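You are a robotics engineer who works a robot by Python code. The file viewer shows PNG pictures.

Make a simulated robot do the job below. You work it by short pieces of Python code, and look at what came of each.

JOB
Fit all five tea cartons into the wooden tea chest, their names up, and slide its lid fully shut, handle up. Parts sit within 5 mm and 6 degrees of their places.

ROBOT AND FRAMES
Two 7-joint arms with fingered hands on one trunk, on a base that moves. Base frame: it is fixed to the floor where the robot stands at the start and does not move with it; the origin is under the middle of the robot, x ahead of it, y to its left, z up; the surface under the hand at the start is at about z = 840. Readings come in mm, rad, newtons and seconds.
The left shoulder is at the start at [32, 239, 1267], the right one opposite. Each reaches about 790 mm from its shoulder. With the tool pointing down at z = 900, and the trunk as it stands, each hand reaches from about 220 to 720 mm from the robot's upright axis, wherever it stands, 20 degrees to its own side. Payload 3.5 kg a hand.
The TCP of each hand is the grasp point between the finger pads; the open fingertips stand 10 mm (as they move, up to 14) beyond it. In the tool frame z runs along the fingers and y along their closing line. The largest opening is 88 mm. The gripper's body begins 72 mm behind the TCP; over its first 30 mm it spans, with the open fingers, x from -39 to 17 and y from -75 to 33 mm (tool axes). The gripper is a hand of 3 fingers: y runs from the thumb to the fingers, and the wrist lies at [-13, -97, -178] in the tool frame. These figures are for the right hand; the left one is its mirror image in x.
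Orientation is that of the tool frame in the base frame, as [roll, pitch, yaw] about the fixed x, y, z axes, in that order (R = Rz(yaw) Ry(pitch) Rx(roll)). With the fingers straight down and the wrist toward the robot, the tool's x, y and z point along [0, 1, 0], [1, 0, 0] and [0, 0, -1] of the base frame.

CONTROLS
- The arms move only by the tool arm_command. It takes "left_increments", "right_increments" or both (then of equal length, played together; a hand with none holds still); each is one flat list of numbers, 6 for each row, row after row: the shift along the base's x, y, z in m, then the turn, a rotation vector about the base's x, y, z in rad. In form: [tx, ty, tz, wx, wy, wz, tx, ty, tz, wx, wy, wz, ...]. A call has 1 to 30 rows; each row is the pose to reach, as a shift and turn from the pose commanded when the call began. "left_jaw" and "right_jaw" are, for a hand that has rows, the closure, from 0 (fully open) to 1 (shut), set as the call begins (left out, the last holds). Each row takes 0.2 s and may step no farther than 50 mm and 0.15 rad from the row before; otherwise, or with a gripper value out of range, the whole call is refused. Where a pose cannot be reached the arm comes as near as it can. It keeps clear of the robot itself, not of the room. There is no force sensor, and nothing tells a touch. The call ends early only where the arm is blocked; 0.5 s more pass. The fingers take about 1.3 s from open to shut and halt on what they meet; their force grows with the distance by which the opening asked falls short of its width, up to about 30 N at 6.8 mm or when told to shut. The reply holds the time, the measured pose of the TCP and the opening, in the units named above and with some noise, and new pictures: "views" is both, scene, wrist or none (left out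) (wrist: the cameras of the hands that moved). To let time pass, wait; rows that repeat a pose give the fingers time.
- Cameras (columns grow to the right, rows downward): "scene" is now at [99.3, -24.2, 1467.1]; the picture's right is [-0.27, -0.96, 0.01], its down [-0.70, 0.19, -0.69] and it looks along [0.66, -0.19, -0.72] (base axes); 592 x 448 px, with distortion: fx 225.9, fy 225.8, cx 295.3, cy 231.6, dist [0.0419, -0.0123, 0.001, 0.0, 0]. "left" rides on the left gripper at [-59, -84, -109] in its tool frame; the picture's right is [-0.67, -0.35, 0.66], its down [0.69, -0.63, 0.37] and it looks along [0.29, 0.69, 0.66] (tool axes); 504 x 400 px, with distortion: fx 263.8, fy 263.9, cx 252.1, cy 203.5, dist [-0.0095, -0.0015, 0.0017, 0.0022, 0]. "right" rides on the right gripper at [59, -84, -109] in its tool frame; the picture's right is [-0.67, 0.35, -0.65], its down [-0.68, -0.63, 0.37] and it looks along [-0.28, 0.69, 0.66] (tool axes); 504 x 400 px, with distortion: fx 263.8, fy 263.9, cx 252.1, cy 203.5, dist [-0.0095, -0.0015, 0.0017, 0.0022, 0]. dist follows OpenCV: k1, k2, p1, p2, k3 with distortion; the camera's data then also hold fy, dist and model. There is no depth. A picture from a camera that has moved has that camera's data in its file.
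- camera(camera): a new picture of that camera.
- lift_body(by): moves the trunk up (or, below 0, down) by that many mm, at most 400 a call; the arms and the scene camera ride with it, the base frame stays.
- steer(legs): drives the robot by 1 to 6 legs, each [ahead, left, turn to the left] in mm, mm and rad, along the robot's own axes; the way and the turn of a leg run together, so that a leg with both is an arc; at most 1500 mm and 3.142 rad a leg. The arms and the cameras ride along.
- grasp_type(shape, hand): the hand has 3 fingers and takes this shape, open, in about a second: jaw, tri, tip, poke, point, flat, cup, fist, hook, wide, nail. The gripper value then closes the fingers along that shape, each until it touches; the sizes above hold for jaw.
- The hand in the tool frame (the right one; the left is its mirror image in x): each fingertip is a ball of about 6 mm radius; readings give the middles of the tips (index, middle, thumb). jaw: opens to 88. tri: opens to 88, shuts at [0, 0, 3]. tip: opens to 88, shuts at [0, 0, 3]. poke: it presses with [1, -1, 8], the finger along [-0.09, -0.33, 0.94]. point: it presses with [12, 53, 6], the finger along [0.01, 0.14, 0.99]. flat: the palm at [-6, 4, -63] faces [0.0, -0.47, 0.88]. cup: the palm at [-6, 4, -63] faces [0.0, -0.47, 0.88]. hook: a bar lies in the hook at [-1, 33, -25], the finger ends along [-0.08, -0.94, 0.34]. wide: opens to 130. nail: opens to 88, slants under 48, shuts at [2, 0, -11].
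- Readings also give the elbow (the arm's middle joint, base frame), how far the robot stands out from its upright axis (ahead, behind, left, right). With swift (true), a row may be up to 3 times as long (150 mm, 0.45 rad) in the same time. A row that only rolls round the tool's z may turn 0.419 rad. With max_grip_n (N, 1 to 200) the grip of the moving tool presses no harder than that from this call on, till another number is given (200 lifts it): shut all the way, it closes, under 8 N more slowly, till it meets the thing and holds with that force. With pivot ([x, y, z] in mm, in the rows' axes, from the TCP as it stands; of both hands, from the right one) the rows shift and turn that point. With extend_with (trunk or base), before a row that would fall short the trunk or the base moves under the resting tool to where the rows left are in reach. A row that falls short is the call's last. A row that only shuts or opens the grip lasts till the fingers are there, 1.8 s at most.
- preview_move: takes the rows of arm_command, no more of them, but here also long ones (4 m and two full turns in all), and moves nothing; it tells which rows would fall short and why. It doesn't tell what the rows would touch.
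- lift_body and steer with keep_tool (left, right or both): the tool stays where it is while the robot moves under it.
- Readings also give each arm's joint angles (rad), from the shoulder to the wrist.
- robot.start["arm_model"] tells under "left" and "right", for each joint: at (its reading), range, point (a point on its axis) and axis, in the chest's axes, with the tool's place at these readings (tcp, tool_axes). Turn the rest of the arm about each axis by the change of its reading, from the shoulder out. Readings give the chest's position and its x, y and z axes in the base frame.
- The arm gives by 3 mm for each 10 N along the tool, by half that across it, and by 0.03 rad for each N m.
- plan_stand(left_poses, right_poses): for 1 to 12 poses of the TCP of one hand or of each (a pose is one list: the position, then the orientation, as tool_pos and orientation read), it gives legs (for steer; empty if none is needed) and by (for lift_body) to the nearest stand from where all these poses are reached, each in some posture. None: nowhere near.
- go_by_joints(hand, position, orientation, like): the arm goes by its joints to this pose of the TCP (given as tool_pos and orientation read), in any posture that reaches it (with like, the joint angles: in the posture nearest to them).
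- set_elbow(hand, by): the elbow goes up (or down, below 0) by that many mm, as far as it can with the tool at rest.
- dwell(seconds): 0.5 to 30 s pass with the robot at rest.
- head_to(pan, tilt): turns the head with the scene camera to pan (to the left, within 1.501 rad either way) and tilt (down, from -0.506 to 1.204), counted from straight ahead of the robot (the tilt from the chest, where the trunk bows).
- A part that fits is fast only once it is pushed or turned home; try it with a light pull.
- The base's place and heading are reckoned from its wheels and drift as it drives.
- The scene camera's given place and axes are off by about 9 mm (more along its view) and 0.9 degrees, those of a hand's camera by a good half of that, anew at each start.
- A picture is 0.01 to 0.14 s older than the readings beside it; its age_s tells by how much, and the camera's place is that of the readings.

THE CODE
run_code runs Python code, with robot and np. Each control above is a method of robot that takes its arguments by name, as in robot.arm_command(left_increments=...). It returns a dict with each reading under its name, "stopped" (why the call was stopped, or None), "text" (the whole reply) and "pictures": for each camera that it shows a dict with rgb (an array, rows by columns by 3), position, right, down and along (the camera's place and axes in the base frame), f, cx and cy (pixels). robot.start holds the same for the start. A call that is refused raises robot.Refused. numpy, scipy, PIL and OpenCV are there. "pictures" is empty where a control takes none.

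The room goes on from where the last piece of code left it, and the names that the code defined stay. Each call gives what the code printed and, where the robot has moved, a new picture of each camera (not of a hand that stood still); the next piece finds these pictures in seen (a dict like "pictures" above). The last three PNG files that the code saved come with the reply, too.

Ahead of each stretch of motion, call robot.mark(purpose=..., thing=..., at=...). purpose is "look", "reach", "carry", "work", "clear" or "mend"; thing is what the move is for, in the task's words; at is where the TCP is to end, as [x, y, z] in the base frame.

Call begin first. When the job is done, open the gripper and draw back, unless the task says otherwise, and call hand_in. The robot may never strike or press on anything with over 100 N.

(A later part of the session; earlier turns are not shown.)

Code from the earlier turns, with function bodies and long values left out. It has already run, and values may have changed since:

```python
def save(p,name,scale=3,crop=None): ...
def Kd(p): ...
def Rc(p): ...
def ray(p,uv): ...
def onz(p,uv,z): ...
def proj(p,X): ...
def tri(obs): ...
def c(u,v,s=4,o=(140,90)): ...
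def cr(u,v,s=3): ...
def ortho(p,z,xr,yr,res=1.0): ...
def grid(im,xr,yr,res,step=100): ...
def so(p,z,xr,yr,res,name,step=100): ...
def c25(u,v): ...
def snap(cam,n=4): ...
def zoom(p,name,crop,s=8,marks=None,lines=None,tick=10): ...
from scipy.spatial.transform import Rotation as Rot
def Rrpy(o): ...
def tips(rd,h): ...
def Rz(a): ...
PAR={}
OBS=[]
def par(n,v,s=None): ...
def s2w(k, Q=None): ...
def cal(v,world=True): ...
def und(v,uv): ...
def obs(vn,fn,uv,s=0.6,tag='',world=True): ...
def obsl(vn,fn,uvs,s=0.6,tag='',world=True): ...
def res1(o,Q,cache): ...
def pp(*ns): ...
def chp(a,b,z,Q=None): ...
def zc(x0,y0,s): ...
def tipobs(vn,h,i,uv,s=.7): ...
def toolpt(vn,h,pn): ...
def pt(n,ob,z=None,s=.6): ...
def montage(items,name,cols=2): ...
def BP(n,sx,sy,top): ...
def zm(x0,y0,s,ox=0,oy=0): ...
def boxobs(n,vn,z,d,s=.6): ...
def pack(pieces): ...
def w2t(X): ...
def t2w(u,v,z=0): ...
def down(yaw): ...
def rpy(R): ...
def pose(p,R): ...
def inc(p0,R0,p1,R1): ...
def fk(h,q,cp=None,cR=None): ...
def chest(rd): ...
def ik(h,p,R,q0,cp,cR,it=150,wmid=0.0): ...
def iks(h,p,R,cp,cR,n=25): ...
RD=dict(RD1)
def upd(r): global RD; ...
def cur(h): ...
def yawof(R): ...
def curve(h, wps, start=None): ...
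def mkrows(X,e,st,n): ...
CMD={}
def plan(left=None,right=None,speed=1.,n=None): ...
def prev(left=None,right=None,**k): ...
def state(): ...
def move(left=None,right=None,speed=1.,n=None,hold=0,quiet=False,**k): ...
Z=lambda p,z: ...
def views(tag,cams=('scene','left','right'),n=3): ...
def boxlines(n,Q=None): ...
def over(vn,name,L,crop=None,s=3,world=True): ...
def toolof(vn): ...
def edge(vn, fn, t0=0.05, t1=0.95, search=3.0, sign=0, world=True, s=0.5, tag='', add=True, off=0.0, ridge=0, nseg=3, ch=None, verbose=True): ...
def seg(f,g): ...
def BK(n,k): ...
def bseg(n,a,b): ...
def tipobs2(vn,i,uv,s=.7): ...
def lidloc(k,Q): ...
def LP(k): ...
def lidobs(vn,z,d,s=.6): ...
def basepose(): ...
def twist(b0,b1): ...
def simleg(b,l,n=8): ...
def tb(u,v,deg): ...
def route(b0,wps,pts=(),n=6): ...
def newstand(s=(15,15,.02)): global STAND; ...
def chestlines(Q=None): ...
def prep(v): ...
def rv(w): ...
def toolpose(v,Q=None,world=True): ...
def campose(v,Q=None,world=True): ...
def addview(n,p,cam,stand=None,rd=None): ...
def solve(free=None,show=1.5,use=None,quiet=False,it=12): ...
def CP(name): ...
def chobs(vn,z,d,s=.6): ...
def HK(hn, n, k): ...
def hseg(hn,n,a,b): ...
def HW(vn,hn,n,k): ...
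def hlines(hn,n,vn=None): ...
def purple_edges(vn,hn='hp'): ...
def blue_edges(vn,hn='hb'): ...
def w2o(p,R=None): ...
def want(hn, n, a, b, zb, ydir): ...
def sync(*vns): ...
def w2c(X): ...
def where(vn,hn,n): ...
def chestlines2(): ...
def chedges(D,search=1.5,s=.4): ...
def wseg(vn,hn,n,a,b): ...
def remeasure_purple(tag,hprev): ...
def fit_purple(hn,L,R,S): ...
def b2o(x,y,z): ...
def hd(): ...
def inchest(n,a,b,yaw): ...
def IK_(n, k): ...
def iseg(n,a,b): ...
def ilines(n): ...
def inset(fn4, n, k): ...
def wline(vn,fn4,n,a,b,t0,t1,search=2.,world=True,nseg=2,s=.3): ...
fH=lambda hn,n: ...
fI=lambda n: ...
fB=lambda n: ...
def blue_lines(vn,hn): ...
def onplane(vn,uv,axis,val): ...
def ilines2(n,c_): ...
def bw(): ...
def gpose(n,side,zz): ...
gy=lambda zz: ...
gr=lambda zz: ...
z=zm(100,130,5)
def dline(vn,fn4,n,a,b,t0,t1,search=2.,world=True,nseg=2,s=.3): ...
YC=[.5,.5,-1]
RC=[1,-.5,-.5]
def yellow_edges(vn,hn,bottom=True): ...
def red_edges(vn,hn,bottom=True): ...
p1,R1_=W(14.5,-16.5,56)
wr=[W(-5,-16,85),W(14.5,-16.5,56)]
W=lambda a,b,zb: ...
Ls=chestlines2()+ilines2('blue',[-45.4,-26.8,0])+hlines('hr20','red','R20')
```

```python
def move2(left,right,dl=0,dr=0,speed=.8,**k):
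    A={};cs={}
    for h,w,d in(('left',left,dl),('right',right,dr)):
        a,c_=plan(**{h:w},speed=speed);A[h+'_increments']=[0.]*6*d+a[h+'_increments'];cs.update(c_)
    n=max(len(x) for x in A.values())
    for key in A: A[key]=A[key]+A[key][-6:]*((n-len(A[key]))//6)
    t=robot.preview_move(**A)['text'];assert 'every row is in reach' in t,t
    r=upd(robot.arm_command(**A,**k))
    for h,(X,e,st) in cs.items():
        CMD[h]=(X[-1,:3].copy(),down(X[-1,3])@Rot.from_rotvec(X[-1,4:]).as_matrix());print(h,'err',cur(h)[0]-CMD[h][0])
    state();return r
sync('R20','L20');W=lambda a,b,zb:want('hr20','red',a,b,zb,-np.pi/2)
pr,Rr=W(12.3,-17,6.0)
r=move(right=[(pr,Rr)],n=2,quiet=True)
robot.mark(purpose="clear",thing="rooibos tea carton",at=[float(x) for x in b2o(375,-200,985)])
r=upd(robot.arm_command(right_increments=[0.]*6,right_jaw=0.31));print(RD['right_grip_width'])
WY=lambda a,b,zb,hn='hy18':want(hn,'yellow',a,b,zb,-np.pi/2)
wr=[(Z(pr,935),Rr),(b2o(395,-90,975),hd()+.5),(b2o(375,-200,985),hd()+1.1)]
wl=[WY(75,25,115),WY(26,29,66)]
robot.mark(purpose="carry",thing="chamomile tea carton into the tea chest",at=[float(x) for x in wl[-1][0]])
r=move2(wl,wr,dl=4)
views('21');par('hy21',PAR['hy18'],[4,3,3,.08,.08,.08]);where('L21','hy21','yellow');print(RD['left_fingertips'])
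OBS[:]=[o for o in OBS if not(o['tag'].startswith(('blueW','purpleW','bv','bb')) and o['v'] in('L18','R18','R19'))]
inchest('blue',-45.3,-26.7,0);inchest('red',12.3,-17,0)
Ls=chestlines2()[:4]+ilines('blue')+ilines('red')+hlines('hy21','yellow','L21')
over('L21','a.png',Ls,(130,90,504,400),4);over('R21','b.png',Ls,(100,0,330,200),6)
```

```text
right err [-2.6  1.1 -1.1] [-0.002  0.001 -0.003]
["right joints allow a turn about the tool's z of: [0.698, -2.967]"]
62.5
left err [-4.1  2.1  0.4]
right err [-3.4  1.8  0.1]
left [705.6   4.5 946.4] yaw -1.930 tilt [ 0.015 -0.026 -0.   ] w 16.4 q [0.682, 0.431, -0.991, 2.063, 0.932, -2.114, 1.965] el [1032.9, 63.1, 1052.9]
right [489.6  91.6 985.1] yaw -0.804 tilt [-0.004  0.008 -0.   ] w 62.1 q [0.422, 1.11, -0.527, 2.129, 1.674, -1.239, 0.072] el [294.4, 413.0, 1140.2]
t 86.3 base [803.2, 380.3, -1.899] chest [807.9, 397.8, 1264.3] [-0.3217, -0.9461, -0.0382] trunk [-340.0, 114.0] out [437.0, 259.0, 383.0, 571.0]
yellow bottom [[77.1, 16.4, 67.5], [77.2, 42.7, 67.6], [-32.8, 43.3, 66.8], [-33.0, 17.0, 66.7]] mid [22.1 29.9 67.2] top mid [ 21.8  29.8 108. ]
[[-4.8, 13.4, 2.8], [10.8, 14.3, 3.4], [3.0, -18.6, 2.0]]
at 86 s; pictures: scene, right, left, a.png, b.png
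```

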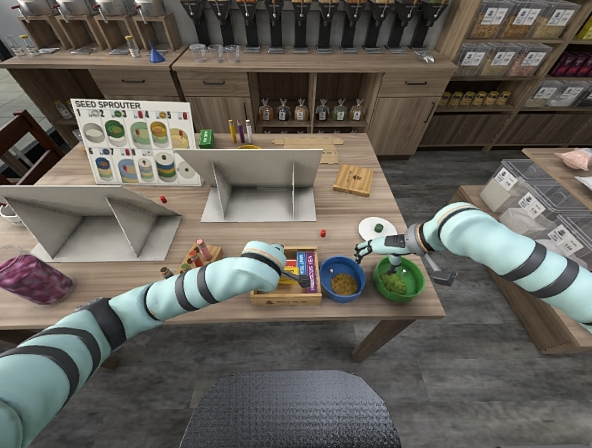

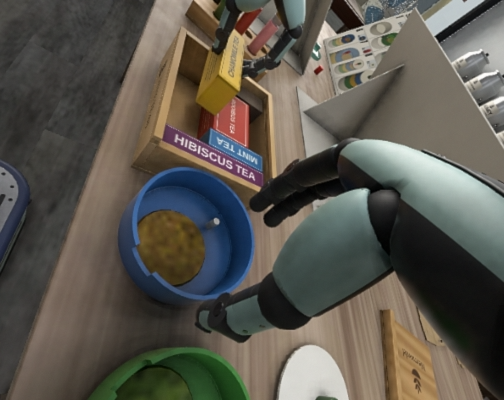

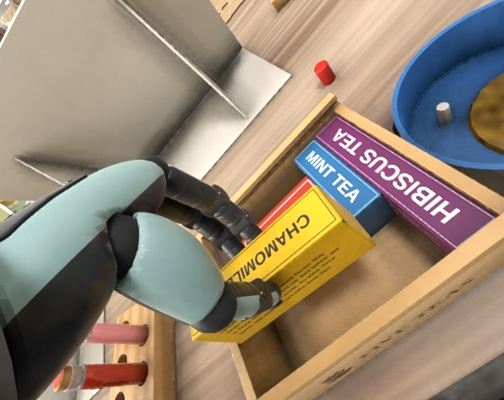

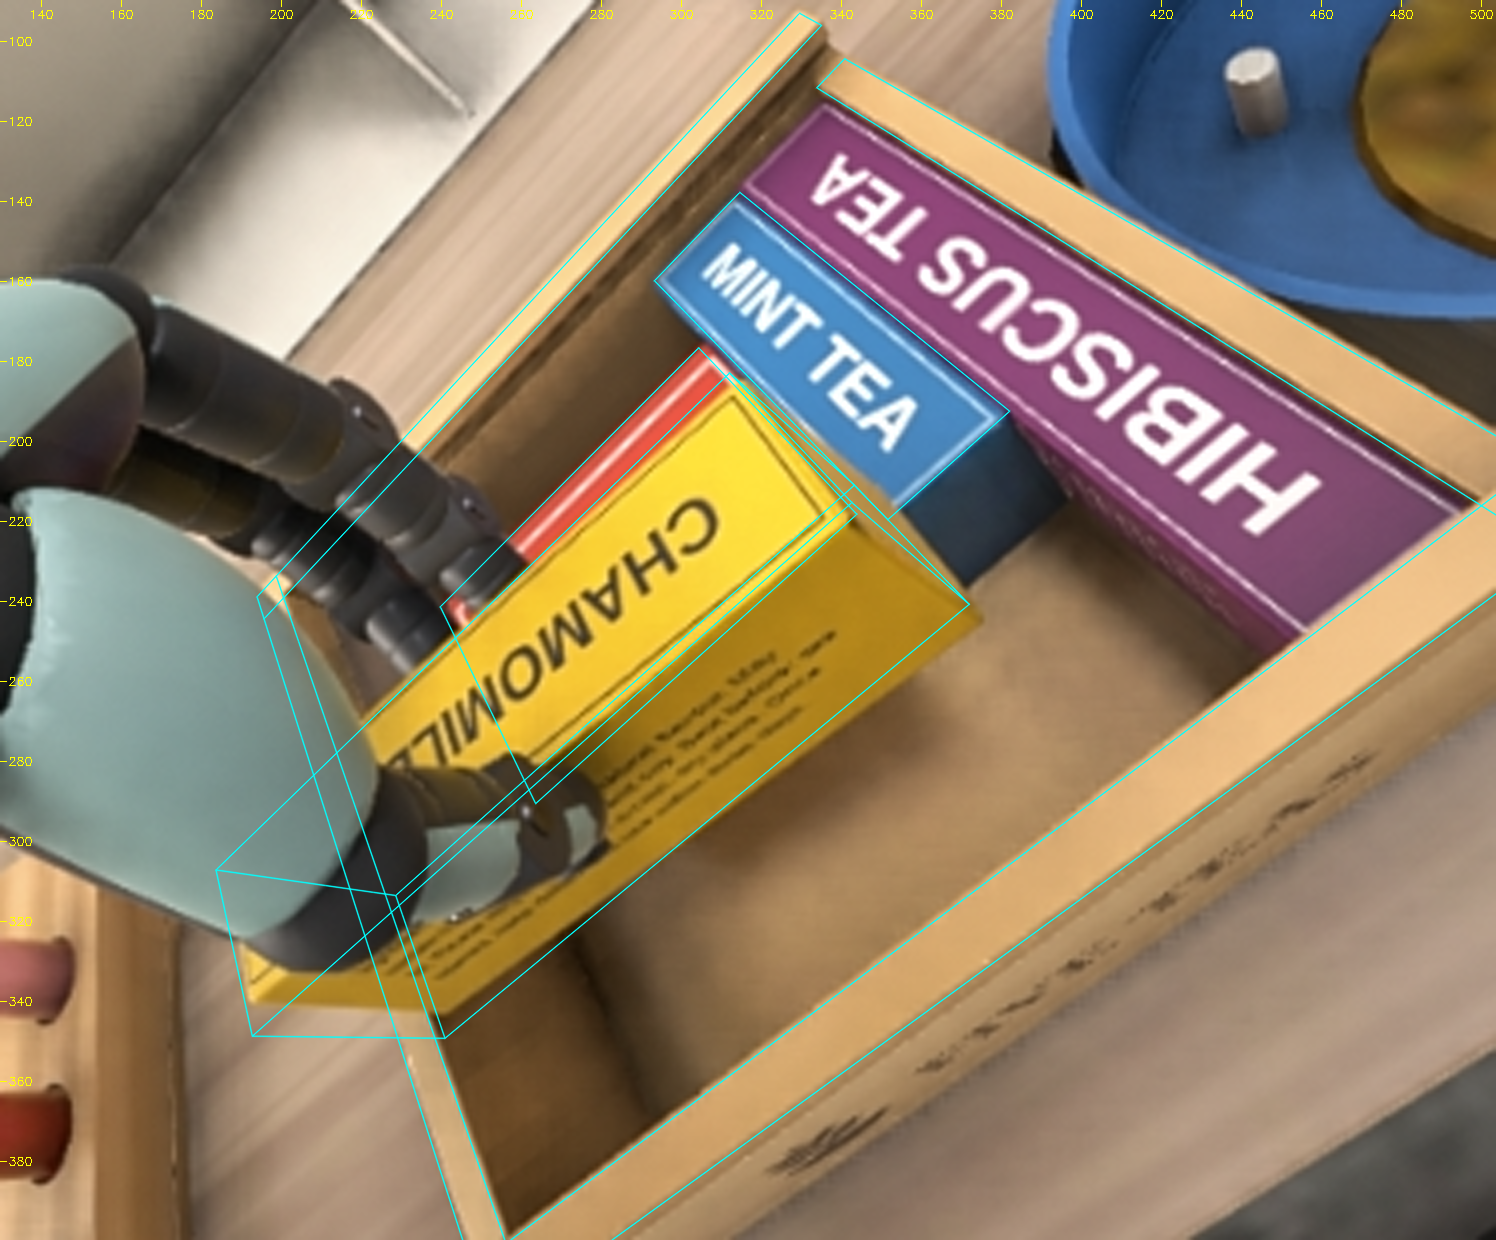

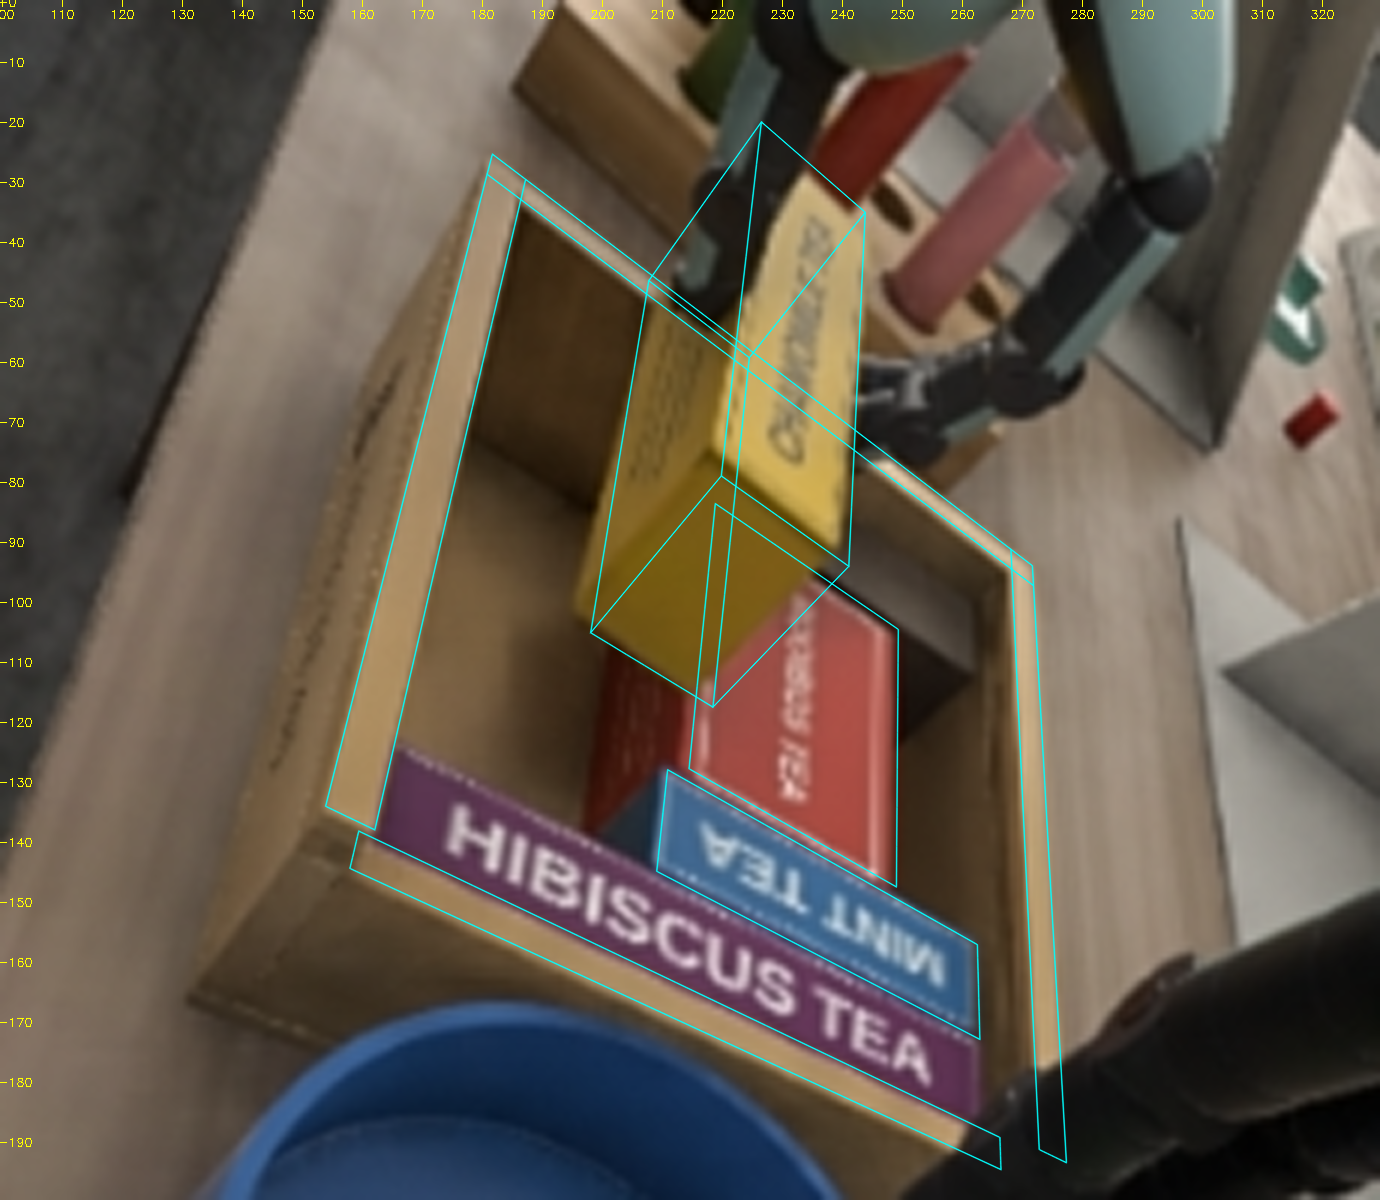

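```python
z=zm(130,90,4)
for k,q in {'-+t':(738,376),'--t':(852,521),'--b':(985,621),'+-t':(250,1002),'+-b':(450,1016)}.items(): obs('L21',HK('hy21','yellow',k),z(*q),1.,'hy'+k,'tool')
z=zm(100,0,6)
for k,q in {'--t':(712,448),'-+t':(838,546),'--b':(573,608),'+-t':(803,172)}.items(): obs('R21',HW('L21','hy21','yellow',k),z(*q),.8,'hyR'+k)
chedges({'L21':[('NLt','FLt',.3,.85),('pNLt','pFLt',.2,.85),('NRt','FRt',.05,.5),('pNRt','pFRt',.05,.5),('lNL','lNR',.15,.95),('lNLi','lNRi',.15,.95),('FLti','FRti',.15,.28)],
 'R21':[('NLt','FLt',.05,.9),('pNLt','pFLt',.15,.9),('FLt','FRt',.05,.2),('FLt','FRt',.75,.95),('NRt','FRt',.15,.9),('pNRt','pFRt',.15,.9),('lNL','lNR',.05,.8)]},1.6)
solve(quiet=True)
yellow_edges('L21','hy21')
for a,b,t0,t1 in[('-+','--',.1,.9),('+-','--',.15,.85),('++','+-',.6,.95),('++','-+',.3,.9)]: wline('L21',fI('blue'),'blue',a,b,t0,t1,1.8,nseg=1)
wline('L21',fI('red'),'red','--','+-',.05,.5,2.5);wline('R21',fI('red'),'red','--','+-',.1,.9,2.5);edge('R21',iseg('red','+-t','++t'),.05,.4,2,tag='rfar',ch=RC,nseg=1)
solve(show=1.8);pp('hy21','blueC','redC');where('L21','hy21','yellow')
```

```text
L21 NLtFLt [1.0, 0.9] [23, 17]
   L21 pNLtpFLt [1.1, 1.0] [35, 43]
   L21 NRtFRt [1.0, 1.0] [26, 29]
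   L21 pNRtpFRt [0.7, 0.7] [72, 63]
   L21 lNLlNR [1.1, 0.8] [68, 44]
   L21 lNLilNRi [1.2, 0.7] [57, 55]
   L21 FLtiFRti [0.8, 0.6] [52, 51]
   R21 NLtFLt [-0.3, -0.5] [26, 27]
   R21 pNLtpFLt [-0.2, -0.2] [35, 63]
   R21 FLtFRt [0.5, 0.4] [39, 43]
   R21 FLtFRt [0.4, 0.5] [60, 42]
   R21 NRtFRt [-0.1, -0.3] [15, 15]
   R21 pNRtpFRt [-0.2, -0.4] [44, 57]
   R21 lNLlNR [1.0, 0.8] [35, 43]
cost 286.6 prior 49.0 n 1091 it 2
   L21 yellowW-+++ [0.2, 0.2] [55, 53]
   L21 yellowW--+- [0.6, 0.6] [73, 71]
   L21 yellowW-+-- [-0.7, -0.9] [71, 76]
   L21 y+t [0.5, 0.3, 0.0] [20, 26, 38]
   L21 yFv [0.7, 0.5] [21, 19]
   L21 y-b [0.6, 0.3, 0.1] [22, 23, 24]
   L21 y-b2 [-0.2] [21]
   L21 yNb [-0.3] [30]
   L21 blueW-+-- [-1.3] [72]
   L21 blueW+--- [0.3] [52]
   L21 blueW+++- [-1.6] [65]
   L21 blueW++-+ [1.2] [67]
   L21 redW--+- [-1.0, -1.0] [85, 89]
   R21 redW--+- [-1.1, -0.9] [42, 23]
   R21 rfar [-0.8] [18]
  res R11 bNLt [-0.6  1.8]
  res R21 hyR+-t [-4.8 -4.1]
cost 291.8 prior 49.2 n 1116 it 2
hy21 [ 4.194 -2.071 -2.942  0.026 -0.011  0.053] +- [0.396 0.399 0.532 0.005 0.005 0.003]
blueC [-44.314 -25.806   0.015] +- [0.296 0.386 0.016]
redC [ 10.296 -15.608   0.005] +- [1.45  0.456 0.015]
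yellow bottom [[74.7, 13.0, 64.4], [77.0, 39.2, 65.5], [-32.7, 48.4, 69.8], [-35.0, 22.2, 68.7]] mid [21.  30.7 67.1] top mid [ 22.4  28.9 107.8]
at 86 s; pictures: none, as the robot has not moved
```

```python
OBS[:]=[o for o in OBS if not(o['v']=='R21' and o['tag']=='hyR+-t')]
solve(quiet=True);where('L21','hy21','yellow')
sync('L21');WY=lambda a,b,zb,hn='hy21':want(hn,'yellow',a,b,zb,-np.pi/2)
robot.mark(purpose="carry",thing="chamomile tea carton into the tea chest",at=[float(x) for x in WY(7,25.3,21)[0]])
r=move(left=[WY(9,32.5,56),WY(7,32.5,26),WY(7,30.5,21),WY(7,25.3,21)],n=9)
views('22',('left','right'));par('hy22',PAR['hy21'],[4,3,3,.08,.08,.08]);where('L22','hy22','yellow');print(RD['left_fingertips'])
Ls=chestlines2()[:4]+ilines2('blue',[-45.3,-29,0])+ilines('red')+hlines('hy22','yellow','L22')
over('L22','a.png',Ls,(130,60,504,400),4);over('R22','b.png',Ls,(100,0,330,200),6)
```

```text
cost 269.6 prior 48.8 n 1114 it 1
yellow bottom [[74.5, 13.4, 64.9], [76.7, 39.4, 65.9], [-32.8, 48.3, 69.9], [-34.9, 22.3, 68.8]] mid [20.9 30.9 67.4] top mid [ 22.2  29.2 108.2]
left err [ 0.2 -2.7 -0.8] [-0.001  0.006 -0.001]
["left joints allow a turn about the tool's z of: [1.396, -0.698]"]
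left [691.    2.7 899.8] yaw -1.849 tilt [-0.026  0.002 -0.   ] w 16.0 q [0.679, 0.368, -1.115, 1.909, 0.75, -2.028, 2.04] el [1017.0, 73.4, 1038.7]
right [489.6  91.8 985.2] yaw -0.803 tilt [-0.008  0.009 -0.   ] w 62.1 q [0.422, 1.11, -0.527, 2.129, 1.674, -1.239, 0.072] el [294.4, 413.0, 1140.2]
t 89.0 base [803.2, 380.3, -1.899] chest [807.8, 398.2, 1264.2] [-0.3217, -0.9461, -0.038] trunk [-340.0, 114.0] out [440.0, 259.0, 359.0, 571.0]
yellow bottom [[62.8, 9.9, 20.3], [62.8, 36.0, 20.2], [-47.0, 36.3, 20.9], [-47.1, 10.1, 21.0]] mid [ 7.9 23.1 20.6] top mid [ 8.1 23.2 61.5]
[[-4.8, 13.4, 2.8], [10.0, 14.0, 2.8], [1.1, -19.2, 1.5]]
at 89 s; pictures: scene, left, a.png, b.png
```

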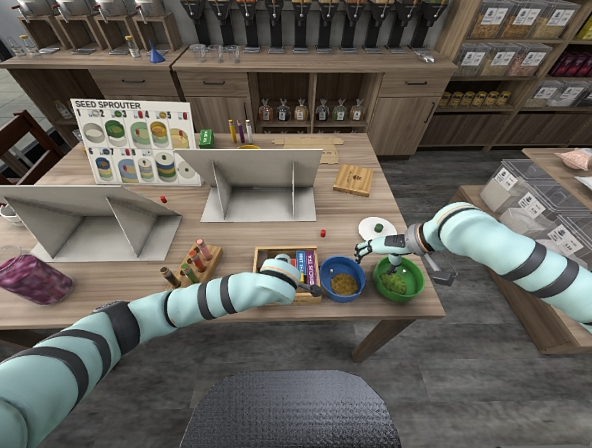

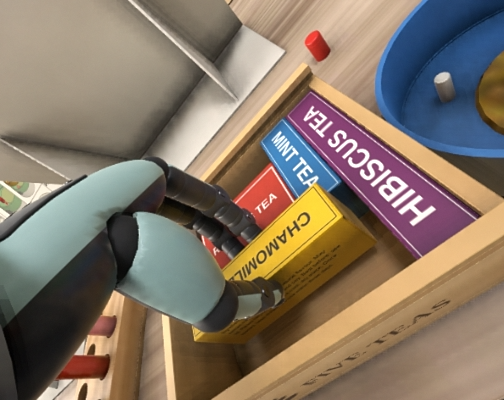

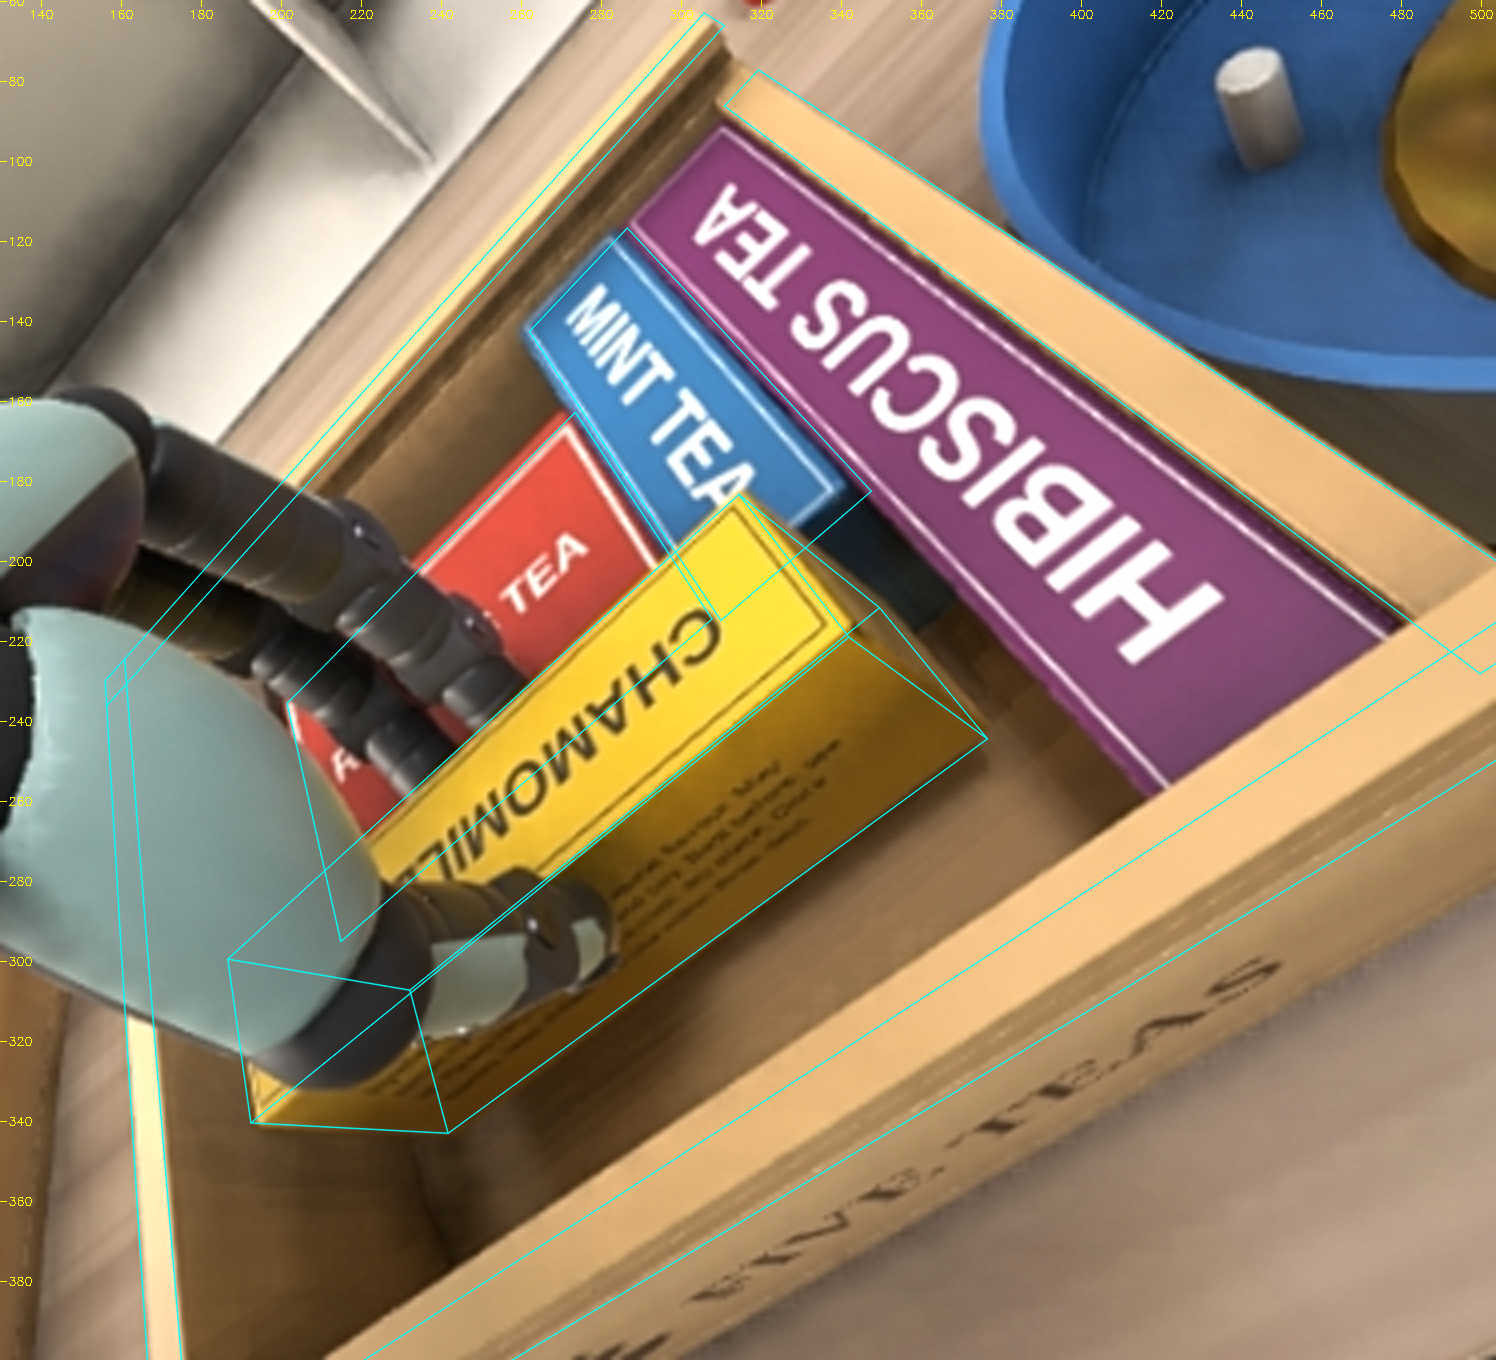

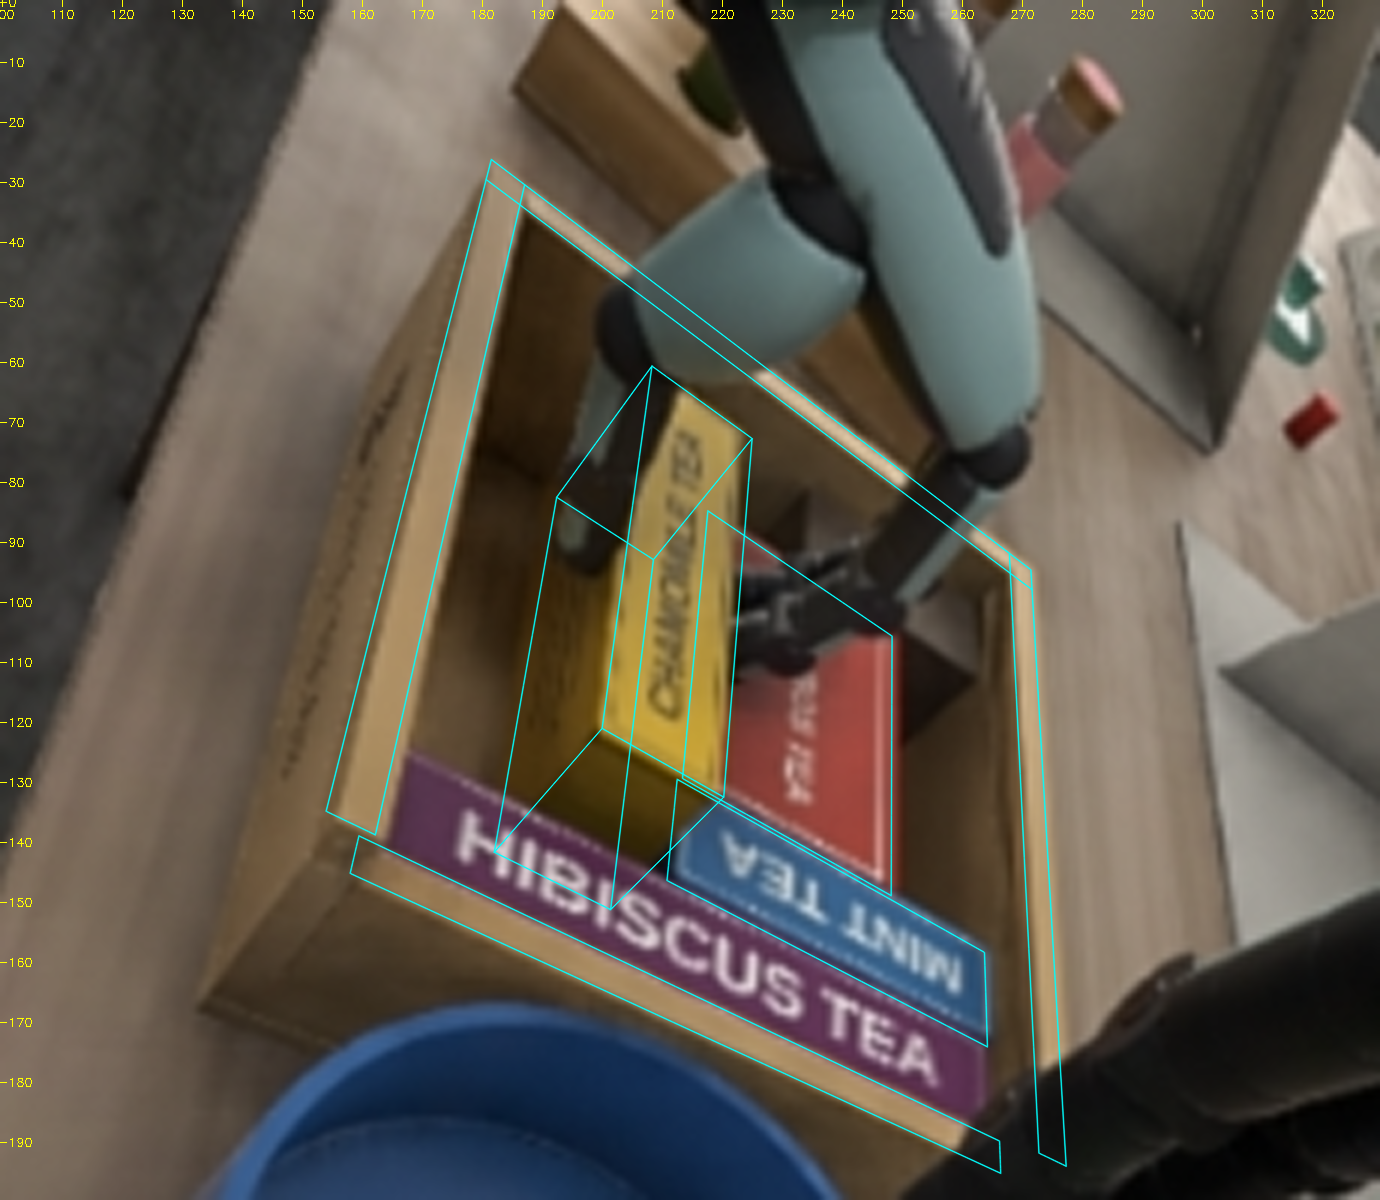

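```python
OLD=list(OBS);CH0=PAR['ch'].copy()
def fresh(s=(3,3,.03)):
    OBS.clear();par('ch',PAR['ch'],s)
def lsolve(extra=(),**k):
    solve(free=['ch']+[n for n in PAR if n.startswith('v_')]+list(extra),**k)
fresh()
z=zm(130,60,4)
obsl('L22',CP(('pNLt','pFLt')),[z(1496,560),z(330,1355)],1.5,'x');obsl('L22',CP(('lNL','lNR')),[z(752,66),z(1496,553)],1.5,'x')
lsolve(quiet=True);OBS.clear()
chedges({'L22':[('NLt','FLt',.2,.7),('pNLt','pFLt',.15,.7),('NRt','FRt',.05,.55),('pNRt','pFRt',.05,.55),('lNL','lNR',.15,.95),('lNLi','lNRi',.2,.95),('FLti','FRti',.25,.45),('FLt','FRt',.25,.45)],
 'R22':[('NLt','FLt',.05,.9),('pNLt','pFLt',.15,.9),('FLt','FRt',.05,.2),('FLti','FRti',.07,.2),('FLt','FRt',.55,.75),('NRt','FRt',.15,.9),('pNRt','pFRt',.15,.9),('lNL','lNR',.05,.8)]},2.5)
yellow_edges('L22','hy22')
inchest('blue',-44.8,-29,0);inchest('red',10.3,-16,0)
lsolve(['hy22'],quiet=True)
for a,b,t0,t1 in[('-+','--',.1,.9),('+-','--',.15,.85),('++','+-',.4,.95),('++','-+',.6,.9)]: wline('L22',fI('blue'),'blue',a,b,t0,t1,2.5,nseg=1)
wline('L22',fI('red'),'red','--','+-',.05,.4,2.5);wline('L22',fI('red'),'red','--','-+',.1,.6,2.5)
lsolve(['hy22','blueC','redC']);pp('ch','hy22','blueC','redC');print(PAR['ch']-CH0);where('L22','hy22','yellow')
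Ls=chestlines2()[:4]+ilines('blue')+ilines('red')+hlines('hy22','yellow','L22')
over('L22','a.png',Ls,(130,60,504,400),4)
```

```text
cost 0.2 prior 1.0 n 4 it 2
   L22 NLtFLt [-0.4, -0.3] [32, 20]
   L22 pNLtpFLt [-0.3, -0.0] [54, 65]
   L22 NRtFRt [0.5, 0.5] [14, 15]
   L22 pNRtpFRt [-0.0, -0.0] [68, 61]
   L22 lNLlNR [-0.4, -0.6] [66, 30]
   L22 lNLilNRi [-0.2, -0.4] [63, 63]
   L22 FLtiFRti [0.4, 0.4] [74, 50]
   L22 FLtFRt [0.4, 0.3] [45, 53]
   R22 NLtFLt [-1.7, -1.6] [30, 27]
   R22 pNLtpFLt [-1.5, -1.3] [51, 62]
   R22 FLtFRt [] []
   R22 FLtiFRti [-0.2, -0.3] [67, 54]
   R22 FLtFRt [-0.3, -0.3] [71, 51]
   R22 NRtFRt [-0.5, -0.5] [17, 16]
   R22 pNRtpFRt [-0.7, -0.7] [42, 56]
   R22 lNLlNR [0.2, 0.1] [35, 43]
   L22 yellowW-+++ [1.2, 0.7] [53, 52]
   L22 yellowW--+- [1.7, 1.1] [68, 67]
   L22 yellowW-+-- [-1.8, -2.2] [73, 74]
   L22 y+t [0.8, 0.3, -0.3] [47, 32, 36]
   L22 yFv [0.7, 0.5] [13, 8]
   L22 y-b [1.0, 0.4, -0.2] [13, 13, 12]
   L22 y-b2 [-1.5] [8]
   L22 yNb [] []
cost 6.4 prior 5.1 n 45 it 2
   L22 blueW-+-- [-1.3] [69]
   L22 blueW+--- [-0.0] [32]
   L22 blueW+++- [-1.4] [67]
   L22 blueW++-+ [-0.0] [53]
   L22 redW--+- [-0.2, -0.1] [75, 76]
   L22 redW---+ [1.0, 1.2] [98, 104]
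cost 6.4 prior 5.2 n 53 it 1
ch [691.045   6.76   -0.335] +- [0.547 0.539 0.003]
hy22 [ 3.049 -2.177 -3.016  0.032 -0.011  0.033] +- [0.125 0.266 0.375 0.005 0.007 0.003]
blueC [-43.987 -28.927   0.013] +- [0.219 0.244 0.019]
redC [ 11.101 -16.006  -0.008] +- [0.229 0.532 0.02 ]
[-0.8 -1.9  0. ]
yellow bottom [[62.0, 13.5, 20.0], [61.8, 39.7, 20.2], [-48.0, 38.8, 21.1], [-47.8, 12.6, 20.9]] mid [ 7.  26.2 20.5] top mid [ 7.3 25.9 61.4]
at 89 s; pictures: a.png
```

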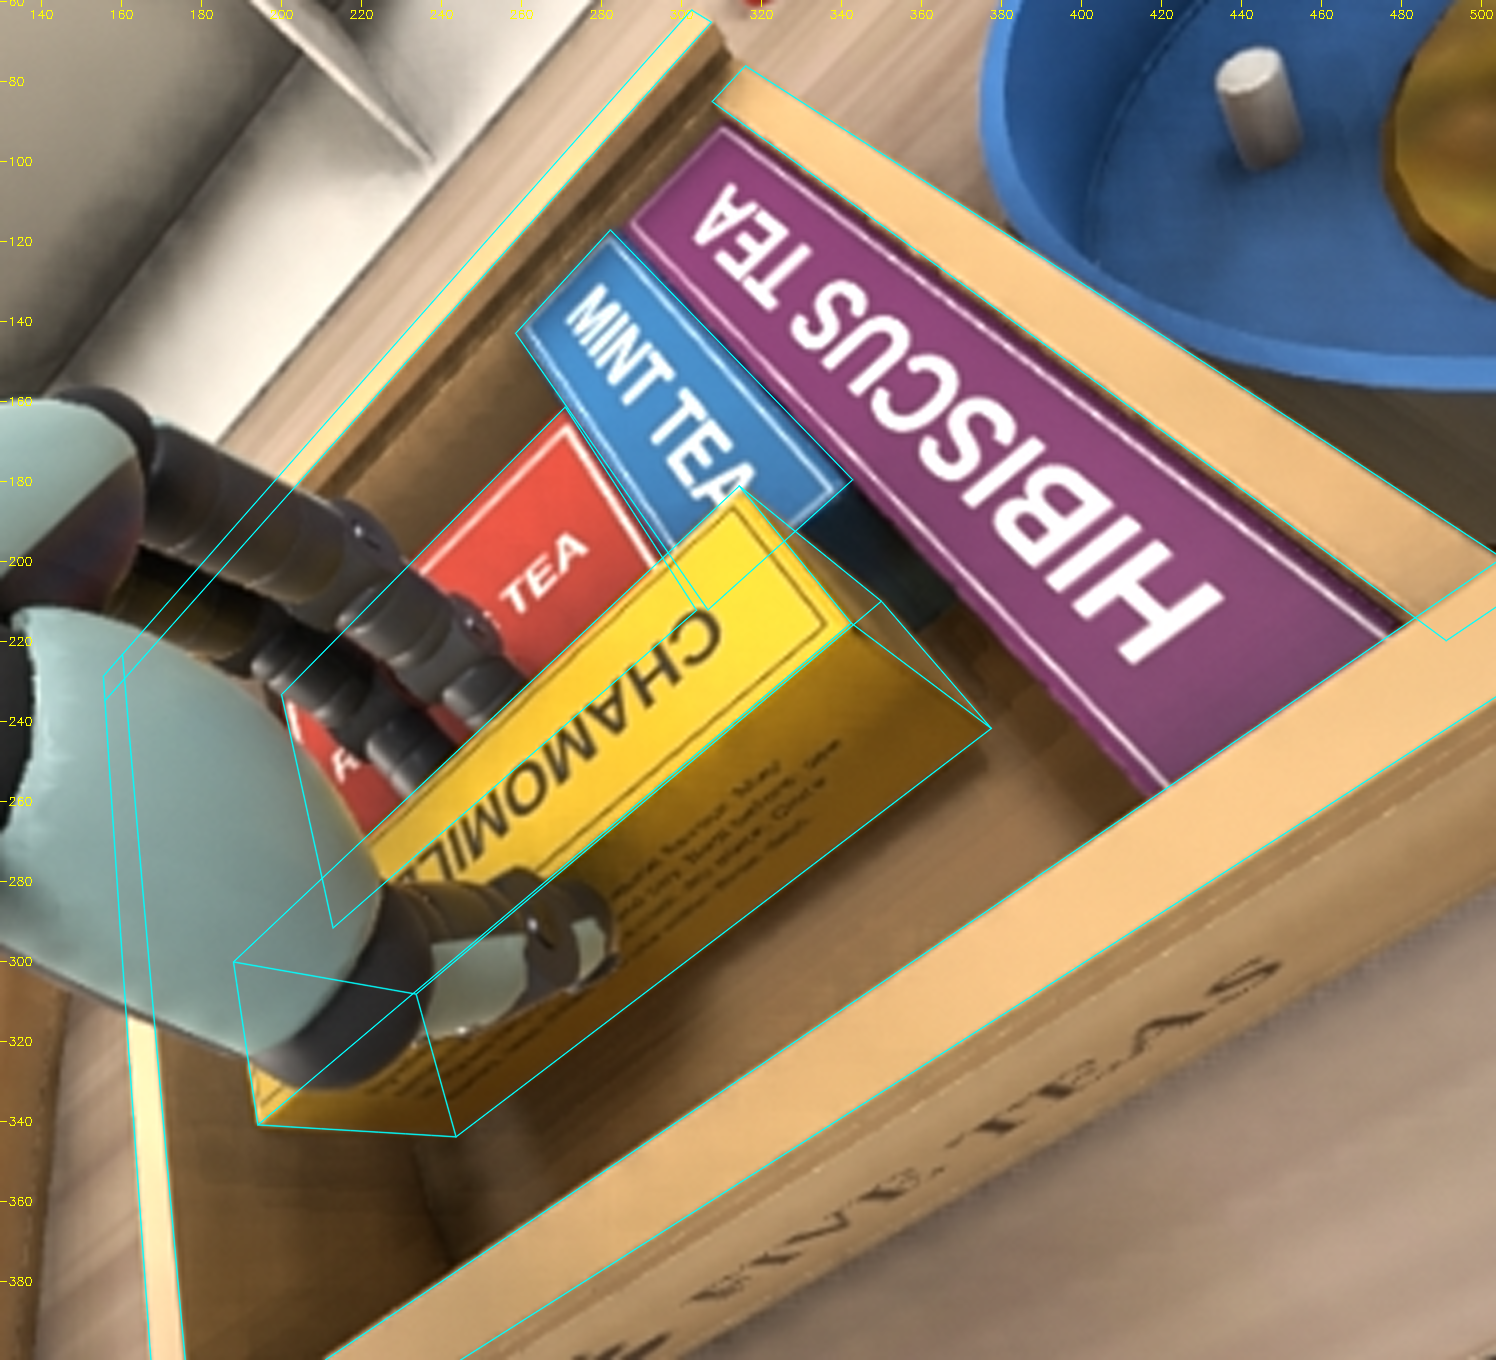

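```python
sync('L22');WY=lambda a,b,zb,hn='hy22':want(hn,'yellow',a,b,zb,-np.pi/2)
robot.mark(purpose="work",thing="push the rooibos carton home with the chamomile carton",at=[float(x) for x in WY(26.8,-0.3,20.3)[0]])
r=move(left=[WY(11,28,20.5),WY(25,28,20.5),WY(26.8,24,20.3),WY(26.8,-0.3,20.3)],n=10)
views('23',('left','right'));par('hy23',PAR['hy22'],[4,3,3,.08,.08,.08]);where('L23','hy23','yellow');print(RD['left_fingertips'])
inchest('red',11.2,-41,0)
Ls=chestlines2()[:4]+ilines('blue')+ilines('red')+hlines('hy23','yellow','L23')
over('L23','a.png',Ls,(130,60,504,400),4);over('R23','b.png',Ls,(100,0,330,200),6)
```

```text
left err [ 1.3  1.  -0.7] [-0.001 -0.003  0.008]
["left joints allow a turn about the tool's z of: [1.396, -0.873]"]
left [702.8 -26.1 899.4] yaw -1.850 tilt [-0.033  0.013 -0.   ] w 16.1 q [0.716, 0.433, -1.103, 1.874, 0.752, -1.923, 1.976] el [1026.7, 57.9, 1057.8]
right [489.8  91.7 985.2] yaw -0.804 tilt [-0.006  0.008 -0.   ] w 62.1 q [0.421, 1.108, -0.527, 2.128, 1.672, -1.239, 0.07] el [292.4, 410.2, 1145.0]
t 91.5 base [803.2, 380.3, -1.899] chest [808.2, 399.6, 1265.7] [-0.3217, -0.9461, -0.0375] trunk [-340.0, 114.0] out [465.0, 259.0, 377.0, 571.0]
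yellow bottom [[83.1, -12.4, 19.8], [82.9, 13.8, 19.7], [-27.0, 12.8, 19.5], [-26.8, -13.3, 19.6]] mid [28.1  0.2 19.7] top mid [28.   0.2 60.5]
[[-6.8, 12.5, 2.8], [8.9, 14.5, 3.1], [-1.2, -18.7, 1.8]]
at 91 s; pictures: scene, left, a.png, b.png
```

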